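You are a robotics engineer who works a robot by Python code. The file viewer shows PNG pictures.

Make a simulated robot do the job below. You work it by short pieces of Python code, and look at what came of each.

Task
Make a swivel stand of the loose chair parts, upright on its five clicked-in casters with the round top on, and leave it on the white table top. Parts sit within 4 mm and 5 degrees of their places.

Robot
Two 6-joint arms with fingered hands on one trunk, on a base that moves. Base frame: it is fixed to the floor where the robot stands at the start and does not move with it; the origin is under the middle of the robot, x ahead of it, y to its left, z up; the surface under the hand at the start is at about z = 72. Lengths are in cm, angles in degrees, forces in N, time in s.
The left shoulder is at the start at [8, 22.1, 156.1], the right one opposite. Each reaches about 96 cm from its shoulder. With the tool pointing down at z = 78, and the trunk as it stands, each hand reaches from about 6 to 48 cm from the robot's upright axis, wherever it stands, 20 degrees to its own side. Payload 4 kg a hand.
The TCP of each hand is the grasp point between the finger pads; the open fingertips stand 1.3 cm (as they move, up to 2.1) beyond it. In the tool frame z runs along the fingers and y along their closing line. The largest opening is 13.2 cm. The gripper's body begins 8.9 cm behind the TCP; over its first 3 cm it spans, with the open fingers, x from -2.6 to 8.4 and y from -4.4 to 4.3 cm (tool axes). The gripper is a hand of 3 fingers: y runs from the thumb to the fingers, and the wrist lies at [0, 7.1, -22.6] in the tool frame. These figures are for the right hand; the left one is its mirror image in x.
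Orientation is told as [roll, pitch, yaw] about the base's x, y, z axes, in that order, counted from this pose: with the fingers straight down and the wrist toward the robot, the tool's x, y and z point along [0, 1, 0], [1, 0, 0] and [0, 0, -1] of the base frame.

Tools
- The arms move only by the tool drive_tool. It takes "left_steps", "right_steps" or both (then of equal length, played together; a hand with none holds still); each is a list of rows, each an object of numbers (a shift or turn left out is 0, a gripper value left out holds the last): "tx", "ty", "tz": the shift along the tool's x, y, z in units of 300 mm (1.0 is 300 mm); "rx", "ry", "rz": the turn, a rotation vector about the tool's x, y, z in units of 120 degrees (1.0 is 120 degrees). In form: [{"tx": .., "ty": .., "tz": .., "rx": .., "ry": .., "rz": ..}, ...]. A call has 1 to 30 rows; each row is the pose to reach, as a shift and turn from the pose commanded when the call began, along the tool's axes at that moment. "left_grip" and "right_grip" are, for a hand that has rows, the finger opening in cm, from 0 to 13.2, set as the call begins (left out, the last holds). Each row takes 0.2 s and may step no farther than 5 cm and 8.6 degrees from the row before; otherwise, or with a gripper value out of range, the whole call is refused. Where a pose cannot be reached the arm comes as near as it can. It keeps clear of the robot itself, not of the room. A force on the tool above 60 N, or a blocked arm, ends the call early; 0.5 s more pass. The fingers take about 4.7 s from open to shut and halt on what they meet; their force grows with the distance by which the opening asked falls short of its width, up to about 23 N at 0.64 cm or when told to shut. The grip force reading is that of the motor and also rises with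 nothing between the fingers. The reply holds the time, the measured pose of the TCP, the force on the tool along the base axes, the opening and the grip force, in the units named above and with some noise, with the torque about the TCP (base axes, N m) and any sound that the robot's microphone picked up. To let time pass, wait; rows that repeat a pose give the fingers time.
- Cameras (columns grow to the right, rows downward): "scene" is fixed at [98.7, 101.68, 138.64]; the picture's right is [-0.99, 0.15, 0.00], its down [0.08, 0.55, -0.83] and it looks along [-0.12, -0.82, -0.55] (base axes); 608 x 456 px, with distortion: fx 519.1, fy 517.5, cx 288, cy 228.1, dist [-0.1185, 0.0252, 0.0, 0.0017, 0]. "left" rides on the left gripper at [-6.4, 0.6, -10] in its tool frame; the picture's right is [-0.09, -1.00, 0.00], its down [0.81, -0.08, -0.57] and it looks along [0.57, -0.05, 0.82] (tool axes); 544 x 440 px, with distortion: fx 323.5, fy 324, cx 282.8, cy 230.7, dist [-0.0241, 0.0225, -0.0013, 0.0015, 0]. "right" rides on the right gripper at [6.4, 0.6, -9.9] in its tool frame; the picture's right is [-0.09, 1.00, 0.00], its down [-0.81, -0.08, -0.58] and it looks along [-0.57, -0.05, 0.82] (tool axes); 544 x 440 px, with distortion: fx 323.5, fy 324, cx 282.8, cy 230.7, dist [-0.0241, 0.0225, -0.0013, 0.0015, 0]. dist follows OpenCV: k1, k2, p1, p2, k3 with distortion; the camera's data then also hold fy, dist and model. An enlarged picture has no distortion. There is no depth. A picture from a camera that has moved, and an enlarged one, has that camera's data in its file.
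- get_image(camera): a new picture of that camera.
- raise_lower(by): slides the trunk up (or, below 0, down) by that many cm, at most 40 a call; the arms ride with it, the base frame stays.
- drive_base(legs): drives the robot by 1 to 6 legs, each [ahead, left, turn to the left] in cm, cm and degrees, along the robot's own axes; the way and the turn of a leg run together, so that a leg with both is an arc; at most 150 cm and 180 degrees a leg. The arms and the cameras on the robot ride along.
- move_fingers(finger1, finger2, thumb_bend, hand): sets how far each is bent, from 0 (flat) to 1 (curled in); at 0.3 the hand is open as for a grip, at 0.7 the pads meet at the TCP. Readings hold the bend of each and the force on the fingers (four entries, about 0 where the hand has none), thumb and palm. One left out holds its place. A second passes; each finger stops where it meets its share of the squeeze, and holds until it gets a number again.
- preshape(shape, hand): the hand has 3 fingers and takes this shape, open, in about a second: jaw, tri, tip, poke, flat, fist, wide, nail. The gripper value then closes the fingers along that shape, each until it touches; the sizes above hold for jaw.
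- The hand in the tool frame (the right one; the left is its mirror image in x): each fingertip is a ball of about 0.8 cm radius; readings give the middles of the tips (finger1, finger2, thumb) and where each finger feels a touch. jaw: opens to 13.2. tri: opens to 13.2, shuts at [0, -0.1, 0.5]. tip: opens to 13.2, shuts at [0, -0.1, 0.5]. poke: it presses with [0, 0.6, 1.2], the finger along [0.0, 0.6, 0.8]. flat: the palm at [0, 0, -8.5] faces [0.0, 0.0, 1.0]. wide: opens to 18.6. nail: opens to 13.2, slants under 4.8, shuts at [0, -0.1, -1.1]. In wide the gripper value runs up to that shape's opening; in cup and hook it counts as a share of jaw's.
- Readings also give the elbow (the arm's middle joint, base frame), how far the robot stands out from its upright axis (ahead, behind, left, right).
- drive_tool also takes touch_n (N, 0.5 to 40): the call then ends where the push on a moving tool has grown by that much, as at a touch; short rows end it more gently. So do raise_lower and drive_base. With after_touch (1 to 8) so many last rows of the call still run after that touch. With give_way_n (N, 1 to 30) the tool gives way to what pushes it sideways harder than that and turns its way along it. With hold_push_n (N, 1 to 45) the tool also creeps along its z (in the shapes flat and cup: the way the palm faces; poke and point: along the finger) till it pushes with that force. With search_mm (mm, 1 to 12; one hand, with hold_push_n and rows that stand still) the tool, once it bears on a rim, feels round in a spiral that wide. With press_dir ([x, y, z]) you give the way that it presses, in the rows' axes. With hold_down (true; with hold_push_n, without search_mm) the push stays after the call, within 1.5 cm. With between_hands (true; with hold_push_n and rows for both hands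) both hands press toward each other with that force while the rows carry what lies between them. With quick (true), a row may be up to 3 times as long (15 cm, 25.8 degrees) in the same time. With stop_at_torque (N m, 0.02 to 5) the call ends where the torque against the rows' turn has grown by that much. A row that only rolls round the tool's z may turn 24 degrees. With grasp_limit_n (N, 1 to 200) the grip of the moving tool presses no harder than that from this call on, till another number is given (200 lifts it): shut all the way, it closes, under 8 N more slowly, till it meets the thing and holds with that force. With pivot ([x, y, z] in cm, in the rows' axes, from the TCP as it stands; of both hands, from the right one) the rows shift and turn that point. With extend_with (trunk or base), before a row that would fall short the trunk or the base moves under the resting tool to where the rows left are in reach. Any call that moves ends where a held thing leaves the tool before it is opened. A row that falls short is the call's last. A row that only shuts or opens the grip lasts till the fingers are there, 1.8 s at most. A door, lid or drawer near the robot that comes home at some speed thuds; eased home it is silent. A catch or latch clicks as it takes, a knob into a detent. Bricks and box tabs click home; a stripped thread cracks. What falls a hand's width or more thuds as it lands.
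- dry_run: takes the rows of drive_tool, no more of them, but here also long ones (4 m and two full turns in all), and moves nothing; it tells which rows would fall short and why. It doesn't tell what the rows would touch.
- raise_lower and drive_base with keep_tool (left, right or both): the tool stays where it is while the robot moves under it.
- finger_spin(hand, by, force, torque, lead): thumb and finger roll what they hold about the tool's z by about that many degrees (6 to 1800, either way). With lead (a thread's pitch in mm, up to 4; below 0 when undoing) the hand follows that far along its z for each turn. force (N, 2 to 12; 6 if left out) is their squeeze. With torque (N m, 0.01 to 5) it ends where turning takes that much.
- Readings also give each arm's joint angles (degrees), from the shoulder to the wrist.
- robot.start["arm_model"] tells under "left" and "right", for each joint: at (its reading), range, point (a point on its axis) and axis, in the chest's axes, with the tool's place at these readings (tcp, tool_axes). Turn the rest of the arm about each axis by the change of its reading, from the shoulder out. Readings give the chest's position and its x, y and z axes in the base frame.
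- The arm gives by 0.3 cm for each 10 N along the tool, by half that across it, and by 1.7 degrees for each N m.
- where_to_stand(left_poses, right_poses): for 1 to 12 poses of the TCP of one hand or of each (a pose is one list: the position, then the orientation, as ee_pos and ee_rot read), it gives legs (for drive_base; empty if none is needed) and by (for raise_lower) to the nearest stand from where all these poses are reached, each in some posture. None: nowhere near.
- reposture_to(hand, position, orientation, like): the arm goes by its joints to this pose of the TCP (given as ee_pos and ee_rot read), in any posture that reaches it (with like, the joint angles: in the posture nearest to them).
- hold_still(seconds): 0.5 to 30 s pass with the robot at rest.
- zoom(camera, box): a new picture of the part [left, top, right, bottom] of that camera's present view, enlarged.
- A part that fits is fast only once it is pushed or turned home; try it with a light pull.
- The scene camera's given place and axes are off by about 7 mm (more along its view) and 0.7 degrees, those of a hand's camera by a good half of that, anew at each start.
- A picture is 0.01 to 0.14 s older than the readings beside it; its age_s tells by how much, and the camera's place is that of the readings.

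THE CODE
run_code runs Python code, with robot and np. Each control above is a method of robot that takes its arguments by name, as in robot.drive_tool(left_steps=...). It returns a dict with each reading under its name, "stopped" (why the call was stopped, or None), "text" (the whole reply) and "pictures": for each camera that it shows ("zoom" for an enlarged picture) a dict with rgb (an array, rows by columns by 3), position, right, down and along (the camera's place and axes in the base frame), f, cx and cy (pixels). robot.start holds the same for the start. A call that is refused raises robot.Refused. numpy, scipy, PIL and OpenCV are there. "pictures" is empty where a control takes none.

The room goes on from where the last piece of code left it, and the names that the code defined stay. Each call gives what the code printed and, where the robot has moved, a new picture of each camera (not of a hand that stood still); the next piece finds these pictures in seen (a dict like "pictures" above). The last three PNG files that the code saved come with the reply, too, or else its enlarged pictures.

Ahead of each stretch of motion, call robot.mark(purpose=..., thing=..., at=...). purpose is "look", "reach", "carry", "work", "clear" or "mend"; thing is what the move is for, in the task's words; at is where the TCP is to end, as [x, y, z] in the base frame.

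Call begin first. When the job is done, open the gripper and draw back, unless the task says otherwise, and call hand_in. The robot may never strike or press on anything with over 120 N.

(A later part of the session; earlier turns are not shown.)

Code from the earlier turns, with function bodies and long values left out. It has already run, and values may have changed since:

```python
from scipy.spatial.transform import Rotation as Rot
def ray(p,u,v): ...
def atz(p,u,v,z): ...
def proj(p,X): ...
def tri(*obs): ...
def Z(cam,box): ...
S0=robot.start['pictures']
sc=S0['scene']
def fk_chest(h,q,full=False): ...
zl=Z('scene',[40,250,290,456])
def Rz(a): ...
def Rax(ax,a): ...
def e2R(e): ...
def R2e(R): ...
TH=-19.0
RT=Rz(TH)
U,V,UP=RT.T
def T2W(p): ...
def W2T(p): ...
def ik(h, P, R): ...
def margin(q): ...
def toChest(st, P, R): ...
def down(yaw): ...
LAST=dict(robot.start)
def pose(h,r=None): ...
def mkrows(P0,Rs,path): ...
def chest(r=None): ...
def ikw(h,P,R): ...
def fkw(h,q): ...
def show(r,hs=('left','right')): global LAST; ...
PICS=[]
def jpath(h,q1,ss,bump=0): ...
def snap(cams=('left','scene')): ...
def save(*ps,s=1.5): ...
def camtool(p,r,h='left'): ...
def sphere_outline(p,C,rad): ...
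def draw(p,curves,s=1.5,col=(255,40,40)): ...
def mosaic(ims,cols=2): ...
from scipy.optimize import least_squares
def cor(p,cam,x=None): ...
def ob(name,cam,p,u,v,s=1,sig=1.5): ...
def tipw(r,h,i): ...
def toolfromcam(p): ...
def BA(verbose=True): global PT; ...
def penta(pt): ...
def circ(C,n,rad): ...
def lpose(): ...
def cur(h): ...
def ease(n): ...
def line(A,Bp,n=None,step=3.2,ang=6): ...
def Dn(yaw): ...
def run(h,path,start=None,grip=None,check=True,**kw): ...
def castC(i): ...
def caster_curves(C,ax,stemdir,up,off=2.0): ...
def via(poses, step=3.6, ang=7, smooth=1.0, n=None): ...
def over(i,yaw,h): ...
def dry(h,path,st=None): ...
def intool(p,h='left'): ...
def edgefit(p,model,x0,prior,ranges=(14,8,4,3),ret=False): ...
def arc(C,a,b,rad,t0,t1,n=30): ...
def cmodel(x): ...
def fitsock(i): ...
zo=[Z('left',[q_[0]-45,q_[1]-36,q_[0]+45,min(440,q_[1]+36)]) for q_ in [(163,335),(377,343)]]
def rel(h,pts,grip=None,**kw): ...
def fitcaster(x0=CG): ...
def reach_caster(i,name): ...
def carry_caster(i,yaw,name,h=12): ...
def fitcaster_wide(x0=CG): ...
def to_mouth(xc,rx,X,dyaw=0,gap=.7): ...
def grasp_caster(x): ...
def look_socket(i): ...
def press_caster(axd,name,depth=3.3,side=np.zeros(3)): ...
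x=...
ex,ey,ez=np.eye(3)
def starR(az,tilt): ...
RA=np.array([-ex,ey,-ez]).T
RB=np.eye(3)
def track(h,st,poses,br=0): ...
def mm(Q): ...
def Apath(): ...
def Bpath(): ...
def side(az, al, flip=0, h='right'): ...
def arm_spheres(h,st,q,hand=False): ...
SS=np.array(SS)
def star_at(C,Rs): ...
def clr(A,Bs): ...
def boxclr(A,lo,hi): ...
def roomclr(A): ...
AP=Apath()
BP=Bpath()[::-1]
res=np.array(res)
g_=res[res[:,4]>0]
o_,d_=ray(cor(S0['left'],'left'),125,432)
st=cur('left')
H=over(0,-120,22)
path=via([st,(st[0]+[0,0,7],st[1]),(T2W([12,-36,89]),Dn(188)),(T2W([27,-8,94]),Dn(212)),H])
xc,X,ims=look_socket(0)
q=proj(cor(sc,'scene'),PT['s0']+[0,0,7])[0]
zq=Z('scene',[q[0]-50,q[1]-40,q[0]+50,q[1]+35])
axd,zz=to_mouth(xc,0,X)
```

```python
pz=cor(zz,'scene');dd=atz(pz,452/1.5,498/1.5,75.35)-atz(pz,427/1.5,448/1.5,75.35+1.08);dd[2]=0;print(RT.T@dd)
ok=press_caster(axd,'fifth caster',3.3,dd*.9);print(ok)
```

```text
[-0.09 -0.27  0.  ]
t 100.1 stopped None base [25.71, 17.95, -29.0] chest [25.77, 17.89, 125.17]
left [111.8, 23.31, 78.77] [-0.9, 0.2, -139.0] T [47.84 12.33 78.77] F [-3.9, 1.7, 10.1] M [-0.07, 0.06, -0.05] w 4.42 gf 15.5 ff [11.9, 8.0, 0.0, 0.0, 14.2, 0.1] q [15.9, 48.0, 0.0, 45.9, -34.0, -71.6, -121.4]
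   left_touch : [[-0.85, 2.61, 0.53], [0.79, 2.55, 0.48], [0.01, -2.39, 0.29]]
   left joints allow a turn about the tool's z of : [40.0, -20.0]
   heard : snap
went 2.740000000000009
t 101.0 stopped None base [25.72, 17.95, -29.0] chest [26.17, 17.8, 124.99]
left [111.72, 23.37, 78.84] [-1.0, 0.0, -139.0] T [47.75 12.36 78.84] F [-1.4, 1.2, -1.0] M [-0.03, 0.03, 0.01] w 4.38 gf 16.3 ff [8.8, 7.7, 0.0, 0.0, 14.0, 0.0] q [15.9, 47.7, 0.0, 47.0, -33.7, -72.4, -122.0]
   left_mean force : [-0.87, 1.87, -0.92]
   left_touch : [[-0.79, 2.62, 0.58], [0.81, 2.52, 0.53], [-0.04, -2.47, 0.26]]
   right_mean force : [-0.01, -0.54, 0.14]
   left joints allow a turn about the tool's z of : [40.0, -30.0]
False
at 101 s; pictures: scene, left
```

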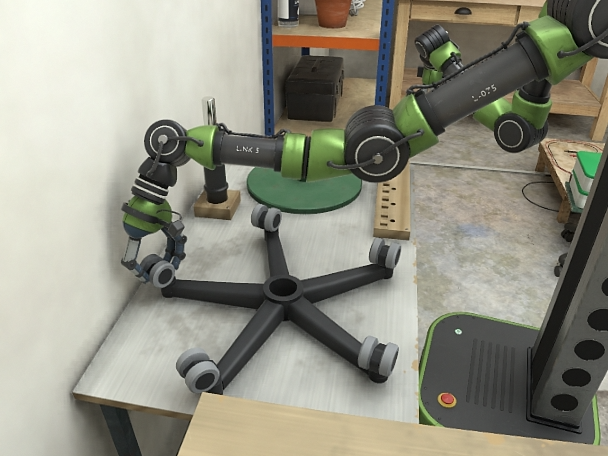

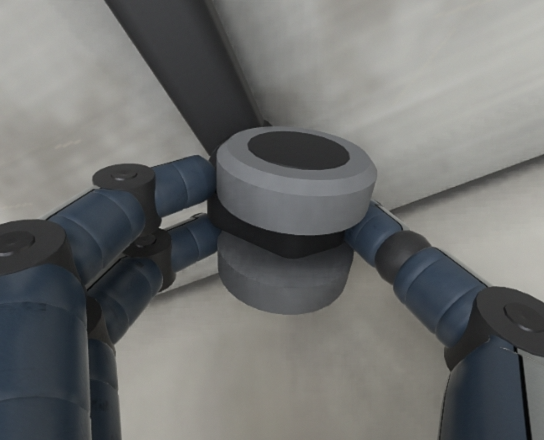

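```python
r=rel('left',[-axd*.45]*3)
assert r['left_mean force'][2]<-3.5
ST1=(-32,-21,-10,125);ST2=(-32,2,8,125)
def fromChest(P,R): c,A=chest();return c+A@P,A@R
def TW(P,R): return T2W(P),RT@R
SC=np.mean([PT['s%d'%i] for i in range(5)],0)+.12*U;E1=PT['s1']+.12*U-SC;AZ=np.degrees(np.arctan2(E1@V,E1@U));SC[2]=72;print(W2T(SC),AZ)
HA=(W2T(SC)+starR(AZ,0)@[12,0,16],starR(AZ,0)@RA)
HB=(np.array([24,45,111.]),starR(90,94)@RB)
stl=cur('left');str_=cur('right')
tl=fromChest(*toChest(ST2,*HB));tr=fromChest(*toChest(ST2,*HA))
pl=[(stl[0]-[0,0,.2],stl[1])]*3+via([stl,(stl[0]+[0,0,7],stl[1]),(T2W([43,11,94]),Dn(-135)),tl],n=24)
pr=via([str_,(T2W([2,-62,88]),Dn(90)),tr],n=27)
for (P,R),(P2,R2) in list(zip(pl,pr))[::2]:
    ql=ikw('left',P,R)[0];qr=ikw('right',P2,R2)[0];a_=arm_spheres('left',ST1,ql);b_=arm_spheres('right',ST1,qr)
    print(W2T(P).round(),ql.round(),W2T(P2).round(),qr.round(),round(clr(a_,b_)),round(roomclr(a_),1),round(roomclr(b_),1),round(clr(b_,star_at(W2T(SC),starR(AZ,0))),1))
rl=mkrows(*stl,pl);rr=mkrows(*str_,pr);print(robot.dry_run(left_steps=rl,right_steps=rr)['text'])
```

```text
t 101.8 stopped None base [25.71, 17.95, -29.0] chest [26.23, 17.8, 125.12]
left [111.74, 23.2, 79.06] [-1.0, -0.1, -139.0] T [47.82 12.2  79.06] F [-1.0, 0.6, -7.6] M [-0.05, 0.04, 0.0] w 4.34 gf 15.7 ff [7.4, 7.1, 0.0, 0.0, 13.6, 0.1] q [15.9, 47.4, 0.0, 47.9, -33.5, -73.0, -122.4]
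   left_mean force : [-0.69, 0.95, -7.8]
   left_touch : [[-0.74, 2.64, 0.77], [0.81, 2.53, 0.53], [0.06, -2.42, 0.32]]
   right_mean force : [0.16, 0.16, 0.24]
   left joints allow a turn about the tool's z of : [40.0, -30.0]
[24.46 11.06 72.  ] 71.93630987773037
[48. 12. 79.] [  16.   48.    0.   45.  -34.  -71. -121.] [ -3. -73.  81.] [  30.   -0.    0.  124.  -36. -100. -130.] 35 3.8 18.3 41.9
[48. 12. 79.] [  16.   48.    0.   45.  -34.  -71. -121.] [ -2. -70.  83.] [  25.   -0.    0.  127.  -37. -104. -131.] 35 3.8 18.4 41.6
[48. 12. 83.] [  16.   49.    0.   51.  -33.  -77. -125.] [ -0. -67.  85.] [  19.    1.    0.  131.  -39. -108. -133.] 35 3.8 18.4 41.2
[47. 12. 87.] [  16.   47.    0.   61.  -31.  -82. -131.] [  2. -63.  87.] [  12.    3.    0.  134.  -41. -113. -135.] 35 4.7 18.2 40.5
[44. 11. 92.] [  16.   44.    0.   77.  -26.  -89. -144.] [  5. -58.  88.] [   3.    4.    0.  133.  -43. -115. -134.] 35 8.0 17.5 39.4
[42. 10. 95.] [  19.   42.    0.   86.  -14.  -93. -151.] [  8. -54.  88.] [  -6.    7.    0.  129.  -44. -116. -132.] 34 10.5 16.4 37.9
[41.  9. 98.] [  24.   42.    0.   89.    2.  -96. -152.] [ 12. -49.  88.] [ -13.   11.    0.  124.  -44. -115. -131.] 34 12.1 15.3 36.0
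[ 40.   8. 100.] [  28.   43.    0.   90.   19.  -98. -152.] [ 15. -44.  88.] [ -20.   15.    0.  118.  -43. -114. -129.] 31 13.2 14.6 33.1
[ 39.   7. 102.] [  32.   43.    0.   88.   35.  -98. -152.] [ 19. -39.  88.] [ -25.   20.    0.  111.  -42. -111. -128.] 29 13.8 14.2 30.2
[ 38.   6. 104.] [  35.   44.    0.   85.   49.  -97. -152.] [ 22. -34.  88.] [ -29.   25.    0.  103.  -40. -108. -127.] 27 14.0 14.2 27.0
[ 37.   5. 106.] [  36.   44.    0.   81.   62.  -96. -153.] [ 25. -30.  88.] [ -32.   30.    0.   94.  -39. -104. -126.] 25 13.8 15.0 23.8
[ 37.   4. 108.] [  37.   44.    0.   77.   73.  -95. -155.] [ 28. -26.  88.] [ -34.   35.    0.   86.  -37. -100. -126.] 23 13.3 16.4 21.4
[ 36.   3. 110.] [  36.   45.    0.   73.   82.  -95. -156.] [ 30. -23.  88.] [ -36.   39.    0.   78.  -36.  -96. -125.] 21 12.8 18.1 19.8
[ 35.   3. 111.] [  36.   45.    0.   70.   89.  -94. -157.] [ 32. -20.  88.] [ -37.   43.    0.   71.  -35.  -92. -125.] 20 12.4 19.8 18.9
every row is in reach
left fingertips at the last pose, as now bent (base frame): [[94.1, 19.5, 110.0], [94.2, 19.3, 112.4], [99.0, 15.9, 111.2]]
right fingertips at the last pose, as now bent (base frame): [[83.0, 0.4, 87.5], [84.9, 1.8, 87.5], [88.8, -5.9, 87.6]]
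at 102 s; pictures: scene
```

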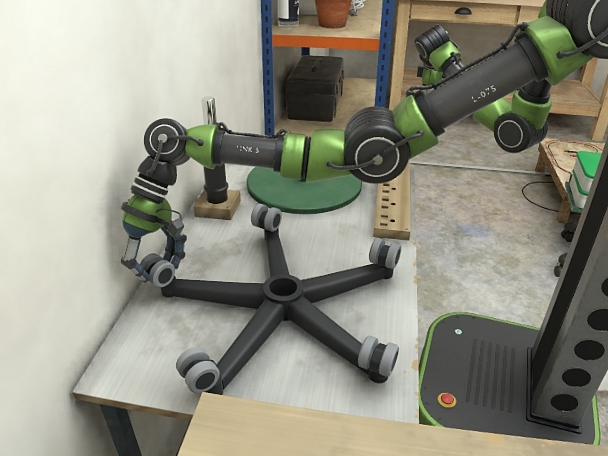

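```python
pr=via([str_,(T2W([2,-62,87]),Dn(104)),tr],n=27);rr=mkrows(*str_,pr)
t_=robot.dry_run(left_steps=rl,right_steps=rr)['text'];assert 'every row' in t_
GA=SC+RT@starR(AZ,0)@[12,0,2.5]
robot.mark(purpose='reach',thing='star base',at=GA.tolist())
r=show(robot.drive_tool(left_steps=rl,right_steps=rr,left_grip=7.0,right_grip=6.5,grasp_limit_n=200))
pA0=snap(('left','right','scene'))
def drive_to(st):
    x_,y_,h_=LAST['robot x, y, heading'];d=Rz(-h_)@(T2W([st[0],st[1],0])-[x_,y_,0]);th=TH+st[2]-h_;tw=Rz(-th/2)@d/np.sinc(th/360)
    return show(robot.drive_base(legs=[[float(tw[0]),float(tw[1]),float(th)]]))
assert r['stopped'] is None
r=drive_to(ST2);pA1=snap(('left','right','scene'))
save(mosaic([pA0['right'],pA0['left']]),s=1)
```

```text
t 108.4 stopped None base [25.71, 17.95, -29.0] chest [26.21, 18.02, 125.13]
left [96.89, 18.21, 111.15] [85.7, -0.3, 143.1] T [ 35.41   2.65 111.15] F [0.2, 0.6, 0.2] M [-0.01, -0.03, -0.02] w 6.94 gf 0.0 ff [0.0, 0.0, 0.0, 0.0, 0.0, 0.1] q [35.8, 44.5, 0.0, 72.4, 88.4, -94.7, -155.9]
right [86.3, -2.48, 88.14] [0.0, 0.0, 124.6] T [ 32.13 -20.36  88.14] F [-0.5, 0.0, 0.1] M [0.0, -0.01, -0.01] w 6.42 gf 0.0 ff [0.0, 0.0, 0.1, 0.0, 0.0, 0.0] q [-37.3, 42.0, 0.0, 73.1, -35.1, -93.6, -125.7]
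   left joints allow a turn about the tool's z of : [10.0, -50.0]
   right joints allow a turn about the tool's z of : [40.0, -50.0]
t 110.7 stopped None base [33.14, 40.24, -12.2] chest [33.72, 40.2, 125.08]
left [101.3, 61.34, 111.29] [86.0, -0.3, 160.3] T [ 25.53  44.87 111.29] F [-0.3, 0.5, 0.3] M [0.01, -0.02, -0.03] w 6.94 gf 0.1 ff [0.1, 0.0, 0.0, 0.1, 0.1, 0.1] q [35.8, 44.6, 0.0, 72.2, 88.6, -94.6, -155.9]
right [97.33, 38.46, 88.1] [0.1, -0.1, 141.8] T [29.23 21.94 88.1 ] F [0.1, 0.6, 0.2] M [0.05, 0.0, -0.01] w 6.42 gf 0.1 ff [0.1, 0.0, 0.0, 0.0, 0.0, 0.0] q [-37.3, 42.1, 0.0, 73.0, -35.1, -93.6, -125.7]
tile 544 440
at 111 s; pictures: scene, right, left, a.png
```

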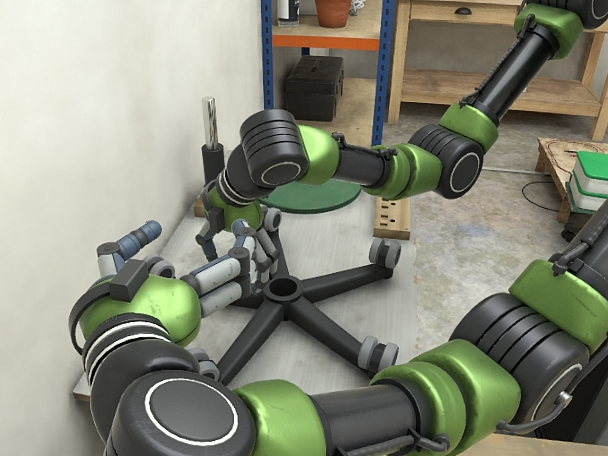

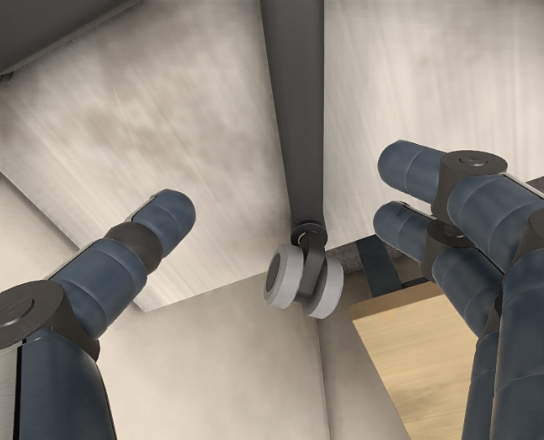

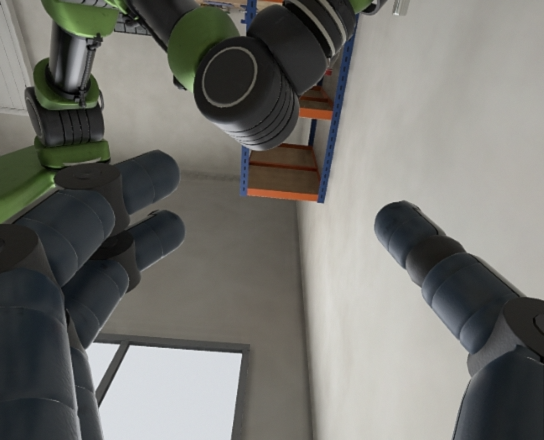

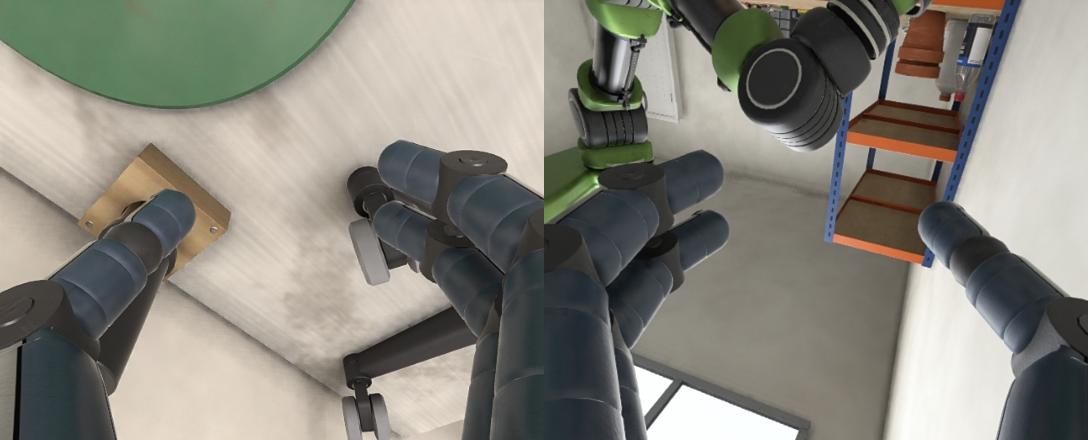

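```python
L_=[(robot.start,S0)]+[p for p in PICS if 'right' in p[1]]
CTR=np.mean([camtool(pp['right'],r_,'right')[0] for r_,pp in L_],0);CRR=Rot.from_matrix([camtool(pp['right'],r_,'right')[1] for r_,pp in L_]).mean().as_matrix();print(CTR)
def toolfromcamR(p):
    R=np.array([p['right'],p['down'],p['along']]).T@CRR.T;return p['position']-R@CTR,R
def cur(h):
    p=robot.get_image(camera=h)['pictures'][h];P1,R1=(toolfromcam if h=='left' else toolfromcamR)(p);P2,R2=pose(h)
    return (P1+P2)/2,Rot.from_matrix([R1,R2]).mean().as_matrix()
zr1=Z('right',[340,130,460,250]);zr2=Z('right',[115,170,225,260]);zr3=Z('right',[140,0,460,330])
tipsR=np.array(LAST['right_fingertips']);print(tipsR)
cu=[sphere_outline(intool(zr1,'right'),t,rad) for t,rad in zip(tipsR,(.8,.8,.9))]
def star_curves(C,Rs,legs=True):
    cu=[circ(C+Rs@[0,0,z_],Rs[:,2],rad) for z_,rad in [(0,3.7),(4.8,3.7),(4.8,2.55)]]
    for i in range(5):
        Ri=Rs@Rz(72*i);cu+=[circ(C+Ri@[22.6,0,z_],Rs[:,2],1.6) for z_ in (0,3.35)]
        if legs:
            for s in (-1,1): cu+=[np.array([C+Ri@[r_,s*w_,z_] for r_,w_,z_ in [(3.6,1.9,.3),(21.5,1.3,.3),(21.5,1.3,2.9),(3.6,1.9,4.2),(3.6,1.9,.3)]])]
    return cu
RS=RT@starR(AZ,0);cs=star_curves(SC,RS)
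save(mosaic([draw(intool(zr1,'right'),cu,1),draw(intool(zr2,'right'),cu,1),draw(cor(zr3,'right'),cs,1),draw(cor(zo[1],'left'),star_curves(SC-.12*U,RS),1)]),draw(cor(zl,'scene'),star_curves(SC-.12*U,RS),2.5)[:800,600:],s=1)
```

```text
[ 6.43  0.57 -9.95]
[[ 1.12  4.    0.59]
 [-1.14  3.97  0.53]
 [ 0.   -4.13  0.49]]
tile 544 442
at 111 s; pictures: a.png, b.png
```

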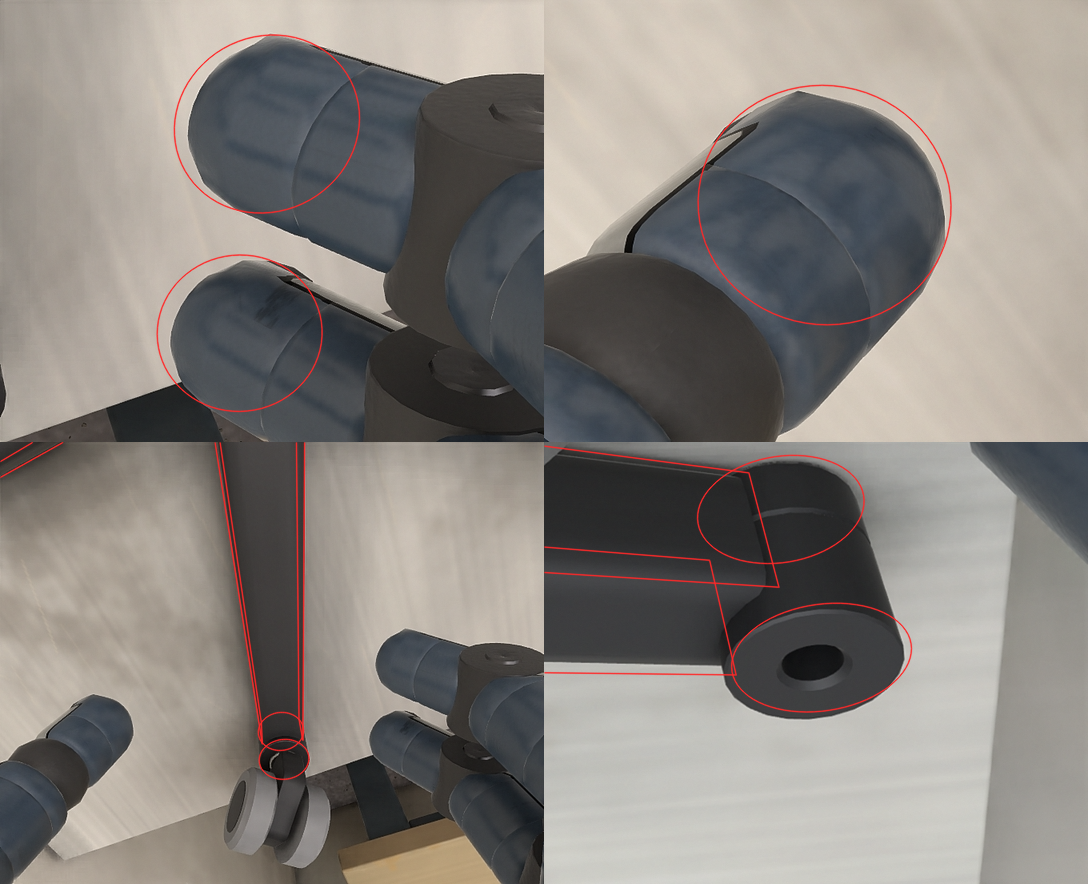

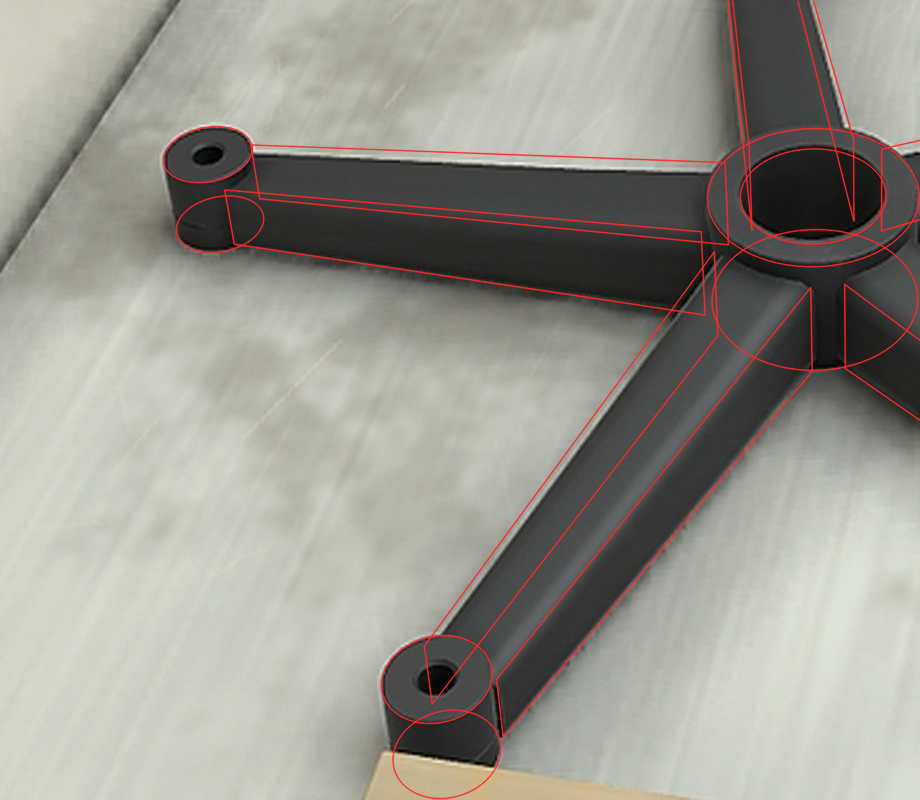

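```python
GA=SC+RS@[12,0.05,2.15]
robot.mark(purpose='reach',thing='star base',at=GA.tolist())
st=cur('right');r=run('right',via([st,(GA+[0,0,6],RS@RA),(GA,RS@RA)],n=6),st);print(W2T(GA),R2e(RS@RA))
zg0=Z('right',[130,60,460,330])
r=rel('right',[(0,0,0)],grip=0,grasp_limit_n=200);print(r['right_fingertips'])
zg1=Z('right',[130,60,460,330])
save(mosaic([draw(cor(zg0,'right'),cs,1),zg1]),s=1)
```

```text
t 113.1 stopped None base [33.15, 40.24, -12.2] chest [33.82, 40.02, 125.1]
right [96.51, 39.3, 74.17] [0.0, 0.1, 142.8] T [28.18 22.47 74.17] F [1.2, 0.8, -0.2] M [-0.01, 0.02, -0.01] w 6.42 gf 0.1 ff [0.1, 0.1, 0.1, 0.0, 0.0, 0.1] q [-38.5, 37.3, 0.0, 57.8, -36.4, -77.3, -113.7]
   right joints allow a turn about the tool's z of : [50.0, -50.0]
[28.13 22.49 74.15] [  0.     0.   142.94]
t 115.7 stopped None base [33.15, 40.24, -12.2] chest [33.88, 40.21, 125.13]
right [96.49, 39.31, 74.05] [0.0, 0.0, 142.8] T [28.16 22.47 74.05] F [3.2, -0.2, -0.2] M [0.02, 0.05, -0.01] w 2.9 gf 22.8 ff [10.2, 10.0, 0.1, 0.0, 22.7, 0.0] q [-38.5, 37.2, 0.0, 57.8, -36.4, -77.3, -113.7]
   left_mean force : [0.1, 0.14, -0.2]
   right_mean force : [0.26, -0.1, -0.05]
   right_touch : [[1.21, 1.73, 0.57], [-1.11, 1.64, 0.51], [-0.1, -1.6, 0.28]]
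   right joints allow a turn about the tool's z of : [50.0, -50.0]
[[1.21, 2.23, 0.55], [-1.14, 2.12, 0.54], [0.03, -2.16, 0.31]]
tile 544 442
at 116 s; pictures: scene, right, a.png
```

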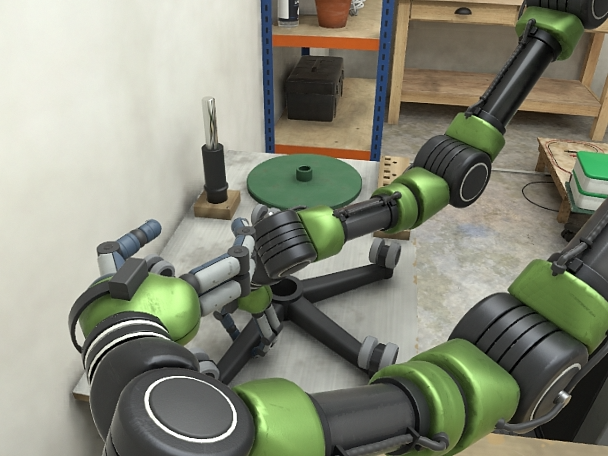

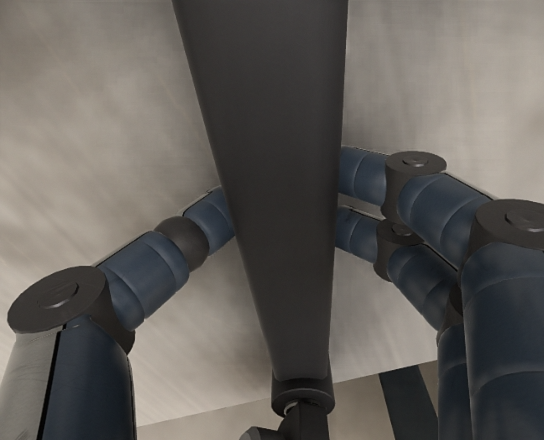

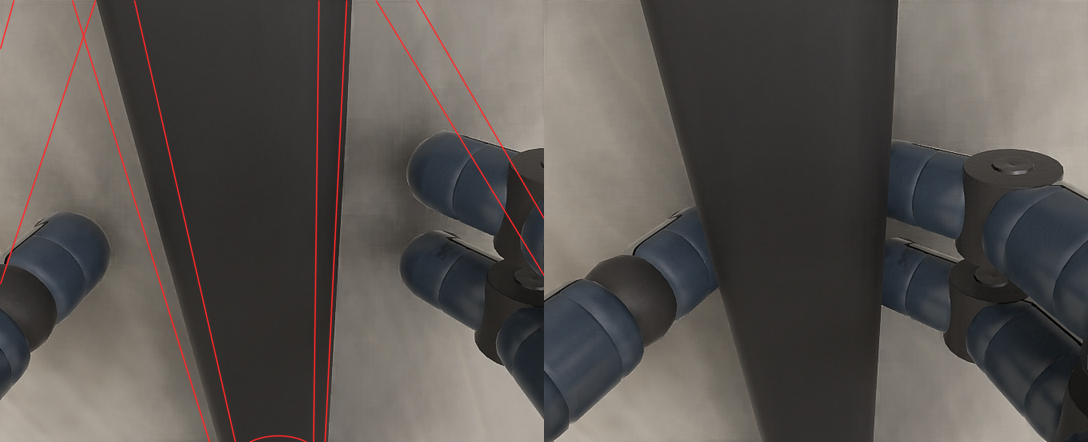

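```python
stA=cur('right');GS=RS.T@(stA[0]-SC);GR=RS.T@stA[1];print(GS)
PIV=np.array([-19.88,0,0]);PV0=SC+RS@PIV
def sm(x): x=np.clip(x,0,1);return x*x*(3-2*x)
def stage1(t):
    Rs=RT@starR(AZ,t);C=PV0+RS[:,0]*27*np.clip((t-10)/80,0,1)**1.7-Rs@PIV;return C,Rs
def handA(C,Rs): return C+Rs@GS,Rs@GR
def stance():
    c,A=chest();p=W2T(c);a=RT.T@A[:,0];return (p[0],p[1],np.degrees(np.arctan2(a[1],a[0])),p[2])
for t in range(0,91,10):
    C,Rs=stage1(t);q=ikw('right',*handA(C,Rs))[0];S_=star_at(W2T(C),RT.T@Rs)
    print(t,W2T(handA(C,Rs)[0]),q.round(),round(clr(arm_spheres('right',stance(),q),S_),1),round(clr(arm_spheres('left',stance(),LAST['left_joint angles']),S_),1))
robot.mark(purpose='carry',thing='star base',at=T2W([26,31,104]).tolist())
r=run('right',[handA(*stage1(t)) for t in 30*ease(9)],stA);print(r['right_fingertips'])
```

```text
[11.96  0.    1.99]
0 [28.16 22.43 73.99] [ -38.   38.    0.   56.  -37.  -76. -113.] 7.8 20.4
10 [27.91 21.65 79.49] [ -36.   31.    0.   77.  -31.  -79. -117.] 7.5 18.2
20 [27.6  20.71 84.76] [ -33.   26.    0.   91.  -25.  -81. -118.] 6.9 16.8
30 [27.33 19.87 89.64] [ -31.   23.    0.  102.  -19.  -80. -118.] 7.2 16.0
40 [27.04 18.98 93.99] [ -28.   21.    0.  111.  -13.  -78. -116.] 7.7 15.8
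50 [26.74 18.07 97.67] [ -25.   18.    0.  117.   -7.  -74. -113.] 7.6 16.0
60 [ 26.46  17.21 100.57] [ -22.   15.    0.  121.   -1.  -68. -110.] 7.6 16.0
70 [ 26.22  16.48 102.6 ] [ -19.   11.    0.  123.    4.  -59. -106.] 7.6 15.7
80 [ 26.07  16.01 103.7 ] [ -17.    7.    0.  123.    9.  -48. -103.] 7.5 15.3
90 [ 26.05  15.94 103.84] [ -17.    4.    0.  120.   14.  -34. -101.] 7.5 14.7
t 118.1 stopped None base [33.15, 40.24, -12.2] chest [33.92, 40.16, 125.13]
right [94.77, 37.09, 89.91] [-29.9, -0.1, 142.9] T [27.25 19.81 89.91] F [-0.6, -1.9, -10.8] M [0.02, 0.06, 0.02] w 2.87 gf 22.5 ff [10.4, 9.8, 0.0, 0.0, 20.3, 0.1] q [-30.9, 23.1, 0.0, 103.9, -18.7, -81.7, -118.0]
   right_touch : [[1.24, 1.74, 0.5], [-1.05, 1.62, 0.49], [0.01, -1.62, 0.24]]
   right joints allow a turn about the tool's z of : [50.0, -50.0]
[[1.21, 2.23, 0.55], [-1.14, 2.12, 0.54], [0.03, -2.16, 0.31]]
at 118 s; pictures: scene, right
```

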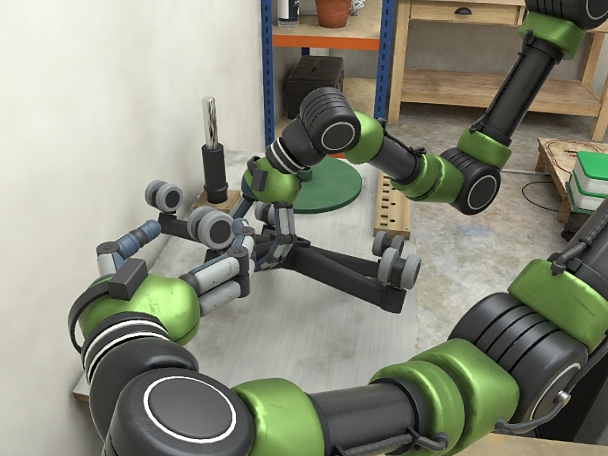

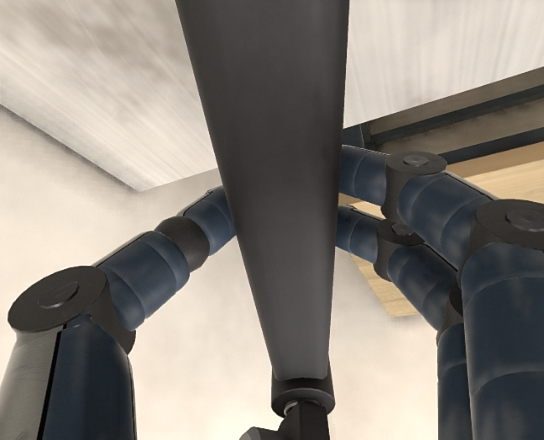

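```python
def hang(Pt,az,t): return T2W(Pt),RT@starR(az,t)@GR
st=cur('right')
path=via([st]+[handA(*stage1(t)) for t in range(40,81,10)]+[hang([26.1,16.2,104.9],AZ+1,89),hang([26.2,17.5,106.4],AZ+4,95)],n=18,smooth=.6)
r=run('right',path+[path[-1]]*2,st);print(r['right_fingertips'])
def starA():
    P,R=cur('right');Rs=R@GR.T;return P-Rs@GS,Rs
ps=robot.get_image(camera='scene')['pictures']['scene'];pl_=robot.get_image(camera='left')['pictures']['left']
zq=Z('scene',[100,30,460,340])
save(draw(cor(zq,'scene'),star_curves(*starA(),legs=False),2),s=1)
```

```text
t 122.7 stopped None base [33.15, 40.24, -12.2] chest [33.91, 40.01, 125.08]
right [93.05, 35.24, 106.32] [-95.0, -0.3, 146.8] T [ 26.23  17.5  106.32] F [-0.4, -0.4, -17.3] M [-0.17, 0.09, 0.0] w 2.93 gf 23.4 ff [11.9, 10.2, 0.0, 0.0, 22.2, 0.0] q [-17.5, 5.8, 0.0, 118.8, 21.1, -32.5, -103.8]
   left_mean force : [-0.31, 0.25, -0.05]
   right_mean force : [-0.09, 0.44, -16.5]
   right_touch : [[1.17, 1.56, 0.33], [-1.05, 1.6, 0.5], [0.0, -1.55, 0.3]]
   right joints allow a turn about the tool's z of : [310.0, -20.0]
[[1.18, 2.15, 0.34], [-1.14, 2.12, 0.54], [0.03, -2.16, 0.31]]
at 123 s; pictures: scene, right, a.png
```

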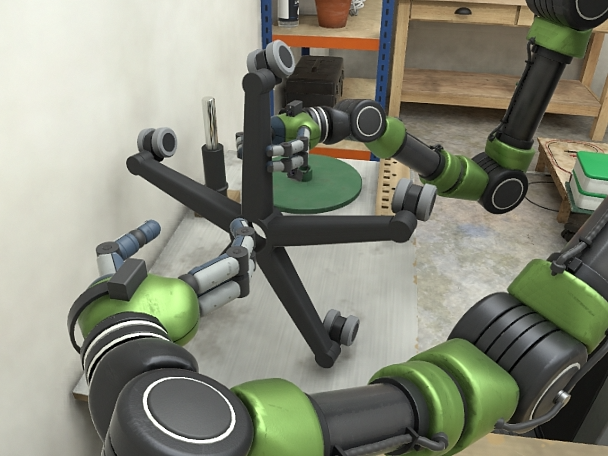

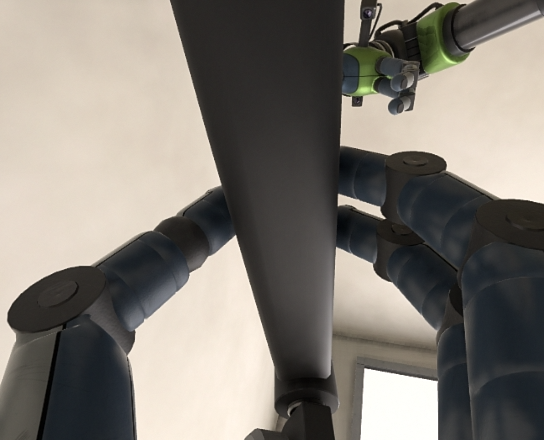

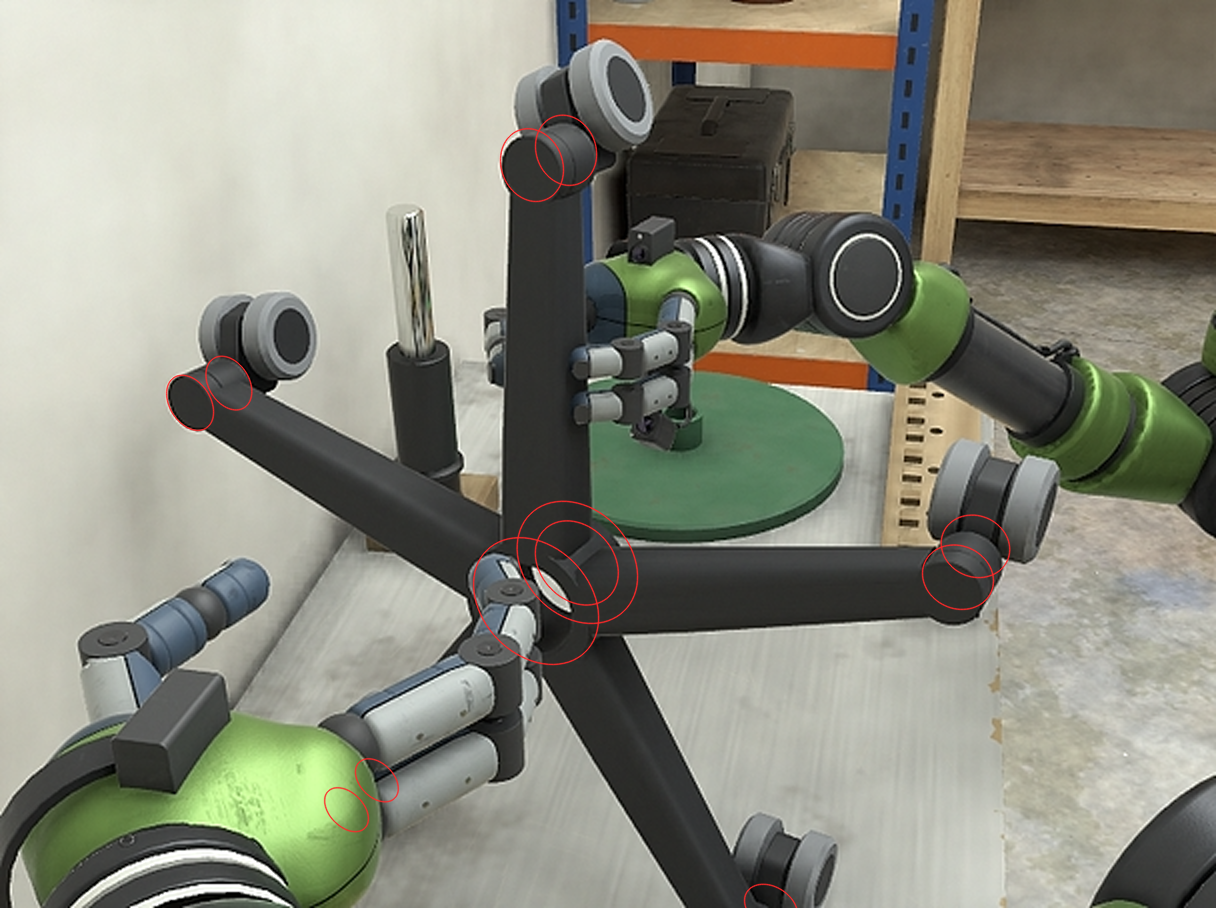

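```python
PROF=[(-19.88,3.3,0.0),(-19.0,6.0,.3),(-16.28,6.6,2.5)]
def roll_table(t0,t1=181,dt=.1):
    # hub position (along v, height) for rolling on the feet without slip; starts with the contact at 0
    ts=np.arange(t0,t1,dt);out=[];xv=None
    for t in ts:
        s_,c_=np.sin(np.radians(t)),np.cos(np.radians(t));hs=[-(a*s_+b*c_)+rad for a,b,rad in PROF];h_=max(hs)
        if xv is None: a,b,_=PROF[int(np.argmax(hs))];xv=-(a*c_-b*s_)
        out.append((xv,h_));xv-=h_*np.radians(dt)
    return ts,np.array(out)
TS,RTab=roll_table(96)
V0=32.5;UC=26.3
def stage2(t): return T2W([UC,V0+np.interp(t,TS,RTab[:,0]),72+np.interp(t,TS,RTab[:,1])]),RT@starR(90,t)
for t in (96,105,115,125,135,150,165,180):
    C,Rs=stage2(t);Pb=C+Rs@[18,0,1.1];q=ikw('left',Pb,Rs)[0];a_=arm_spheres('left',stance(),q)
    print(t,W2T(C),W2T(Pb),q.round(),round(clr(a_,star_at(W2T(C),RT.T@Rs)),1),round(roomclr(a_),1))
st=cur('right');Pe,Re=handA(*stage2(96));print(W2T(Pe))
r=run('right',via([st,(Pe+[0,0,2.4]-3*V,Re),(Pe+[0,0,1.2],Re)],n=9),st)
st=cur('right')
r=run('right',[(st[0]-[0,0,.25*i],st[1]) for i in range(1,9)],st,touch_n=5)
zq=Z('left',[130,0,460,330])
save(draw(cor(zq,'left'),star_curves(*starA())[3:7],1.5),s=1)
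```

```text
96 [26.3  33.7  92.12] [ 26.3   30.73 109.9 ] [  24.   33.    0.   93.   81.  -85. -148.] 2.9 9.7
105 [26.3  30.54 92.21] [ 26.3   24.82 109.31] [  18.   31.    0.  101.   70.  -86. -145.] 3.5 9.1
115 [26.3  27.02 92.06] [ 26.3   18.41 107.9 ] [   9.   30.    0.  108.   58.  -87. -144.] 3.8 9.2
125 [26.3  23.55 91.62] [ 26.3   12.32 105.74] [  -0.   30.    0.  112.   44.  -89. -143.] 3.9 10.3
135 [26.3  20.2  90.68] [ 26.3    6.69 102.63] [ -11.   29.    0.  112.   30.  -90. -145.] 3.8 12.3
150 [26.3  15.59 88.36] [26.3  -0.55 96.4 ] [ -25.   29.    0.  107.    9.  -88. -147.] 4.7 14.3
165 [26.3  11.71 85.09] [26.3  -5.96 88.68] [ -36.   30.    0.   94.   -8.  -82. -147.] 6.8 14.8
180 [26.3   8.79 81.1 ] [26.3  -9.21 80.  ] [ -44.   33.    0.   74.  -24.  -75. -143.] 10.1 15.9
[ 26.3   30.48 103.8 ]
t 125.6 stopped None base [33.15, 40.24, -12.2] chest [33.95, 40.16, 125.16]
right [97.43, 47.64, 104.9] [-95.8, -0.1, 161.0] T [ 26.33  30.65 104.9 ] F [0.0, -0.8, -16.7] M [-0.09, 0.08, -0.01] w 2.91 gf 23.0 ff [11.2, 10.9, 0.1, 0.0, 21.9, 0.0] q [-26.4, 18.6, 0.0, 98.4, 37.6, -27.2, -119.3]
   right_touch : [[1.29, 1.52, 0.32], [-1.08, 1.6, 0.46], [0.0, -1.73, 0.42]]
   right joints allow a turn about the tool's z of : [320.0, -10.0]
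t 127.8 stopped stopped in row 8 (right hand): the force on the tool changed by as much as was asked; the commanded pose now lies on the row's line, as far along as the tool got base [33.15, 40.24, -12.2] chest [34.05, 40.12, 125.03]
right [97.21, 47.43, 104.0] [-95.9, -0.1, 160.9] T [ 26.2   30.38 104.  ] F [1.1, -0.5, -12.1] M [-0.07, 0.13, 0.01] w 2.91 gf 23.2 ff [11.1, 10.4, 0.1, 0.1, 22.1, 0.0] q [-26.3, 17.9, 0.0, 97.5, 40.0, -26.0, -121.7]
   right_touch : [[1.23, 1.5, 0.34], [-1.07, 1.48, 0.48], [0.04, -1.67, 0.45]]
   right joints allow a turn about the tool's z of : [320.0, -10.0]
   stopped in row 8 (right hand) : the force on the tool changed by as much as was asked; the commanded pose now lies on the row's line, as far along as the tool got
at 128 s; pictures: scene, right, a.png
```

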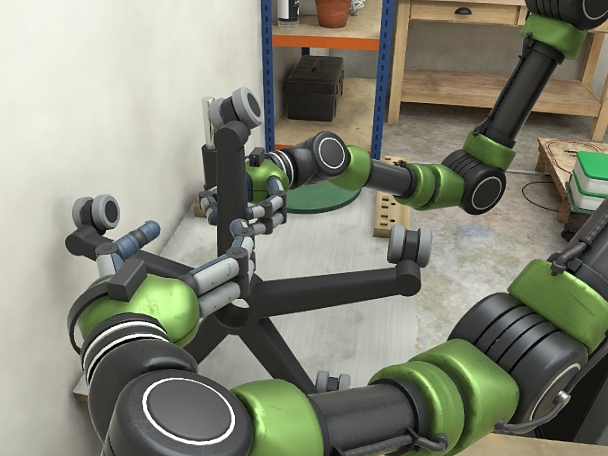

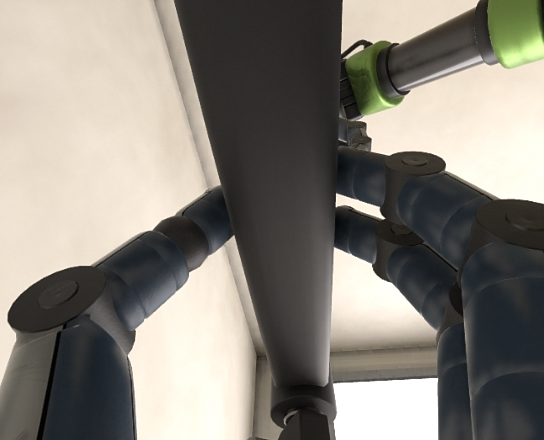

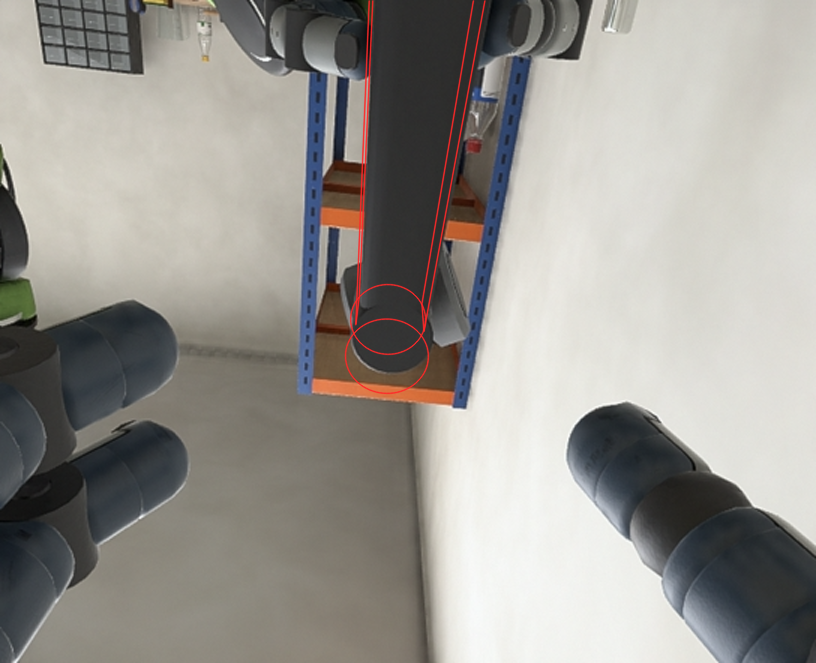

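```python
zq1=Z('left',[250,100,340,173]);zq2=Z('scene',[50,70,450,410]);zq3=Z('right',[240,335,370,440])
C,Rs=starA()
save(mosaic([draw(cor(zq1,'left'),star_curves(C,Rs)[3:5],1),draw(cor(zq3,'right'),star_curves(C,Rs)[3:5],1)]),draw(cor(zq2,'scene'),star_curves(C,Rs,False),2),s=1)
```

```text
tile 544 442
at 128 s; pictures: a.png, b.png
```

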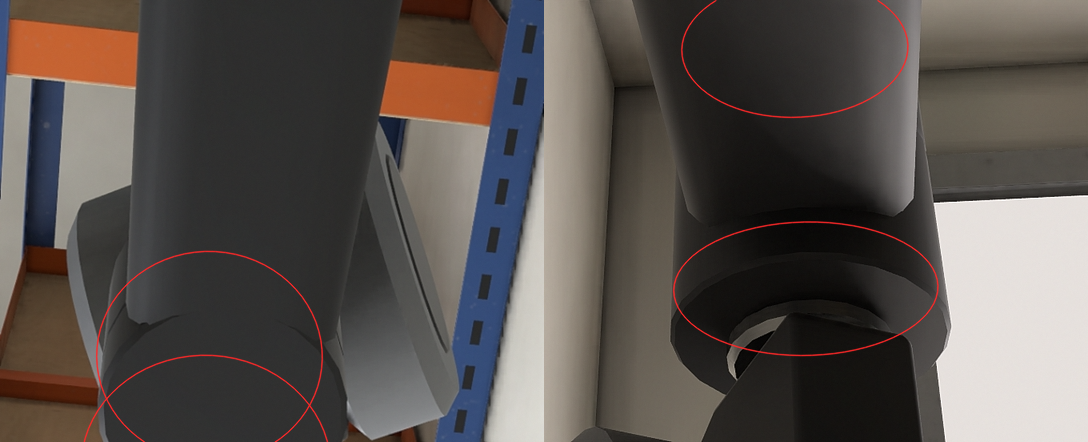

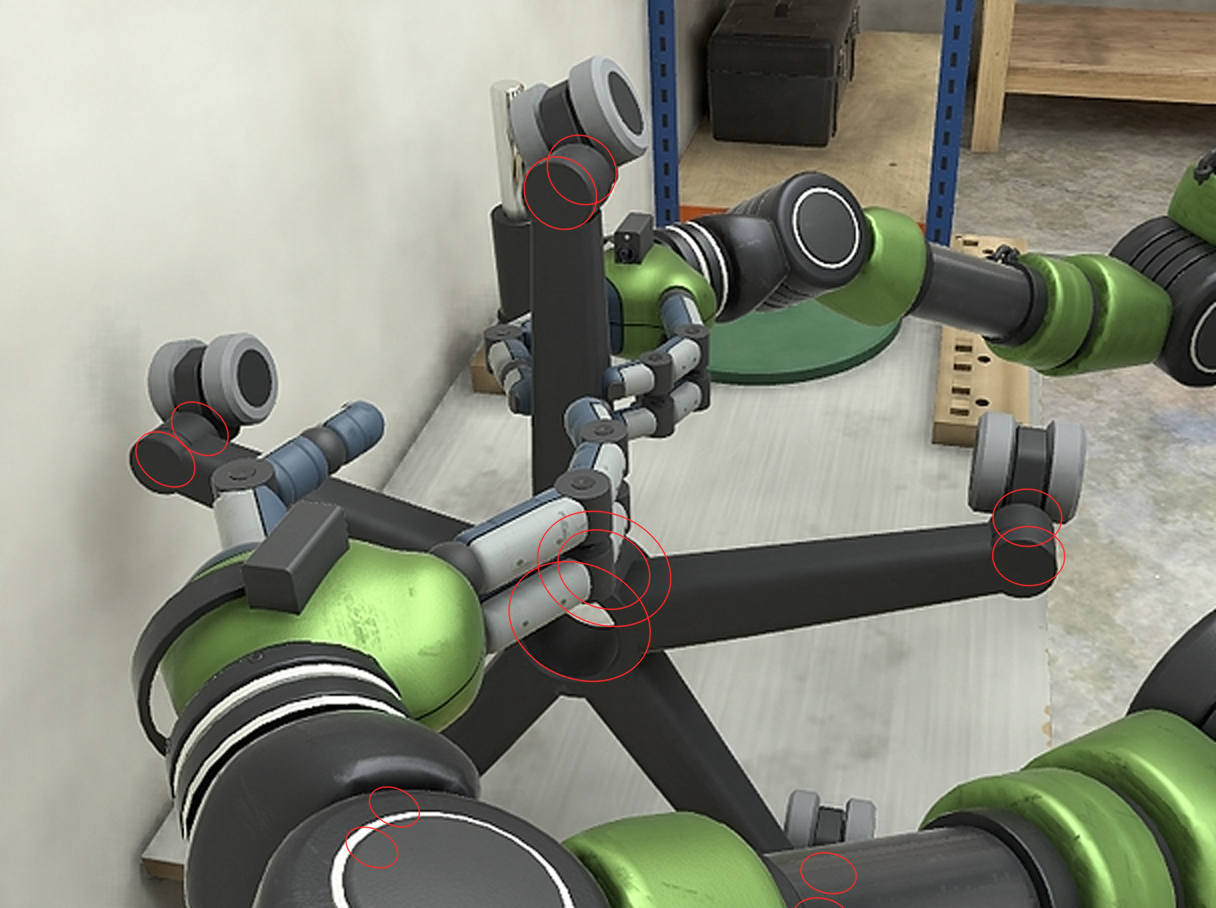

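```python
def fitstar(C,Rs,obs,feet=True,wp=1.):
    def P_(x): return C+x[:3],Rot.from_rotvec(np.radians(x[3:])).as_matrix()@Rs
    def f(x):
        c,R=P_(x);res=[]
        for p,X,u,v in obs:
            Xw=c+R@X;res+=list((proj(p,Xw)[0]-[u,v])/p['f']*np.linalg.norm(Xw-p['position'])/.15)
        if feet:
            for s in (-1,1): res.append((min((c+R@[a,s*13.28,b])[2]-rad for a,b,rad in PROF)-72)/.15)
        return np.r_[res,x[:3]/2*wp,x[3:]/5*wp]
    s=least_squares(f,np.zeros(6));c,R=P_(s.x);Rt=RT.T@R
    print('dx',RT.T@s.x[:3],RT.T@s.x[3:],'res',s.fun[:-6].round(1),'tilt',np.degrees(np.arctan2(Rt[2,0],Rt[2,2])),'hub',W2T(c),'feet',[W2T(c+R@[-19.88,s_*13.28,3.3]) for s_ in (-1,1)]);return c,R
bo=lambda i,z_:Rz(72*i)@[22.6,0,z_]
C1,Rs1=fitstar(C,Rs,[(cor(zq1,'left'),bo(0,0),224,430),(cor(zq3,'right'),bo(0,3.35),266,328),(cor(zq2,'scene'),bo(-1,0),80,232.5),(cor(zq2,'scene'),bo(1,0),511,284),(cor(zq2,'scene'),bo(0,0),279.5,97)])
P,R=cur('right');print('right tips in star',[Rs1.T@(P+R@t-C1) for t in np.array(LAST['right_fingertips'])])
zq1=Z('left',[240,105,340,186])
save(mosaic([draw(cor(zq1,'left'),star_curves(C1,Rs1)[3:5],1),draw(cor(zq3,'right'),star_curves(C1,Rs1)[3:5],1)]),draw(cor(zq2,'scene'),star_curves(C1,Rs1,False)+[circ(C1+Rs1@[-16.28,13.28+s,6.6],Rs1[:,1],2.5) for s in (-2.2,2.2)],2),s=1)
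```

```text
dx [ 0.17  0.98 -0.11] [ 4.07  0.01 -0.69] res [-0.5  0.  -1.2 -0.2  0.  -0.3  0.5  0.1  0.5 -0.1 -0.2 -0.1] tilt 99.957978604903 hub [26.37 34.62 92.13] feet [array([39.65, 34.63, 71.98]), array([13.09, 34.99, 71.98])]
right tips in star [array([11.16,  2.29,  1.85]), array([13.46,  2.26,  1.48]), array([12.32, -2.13,  1.62])]
tile 544 442
at 128 s; pictures: a.png, b.png
```

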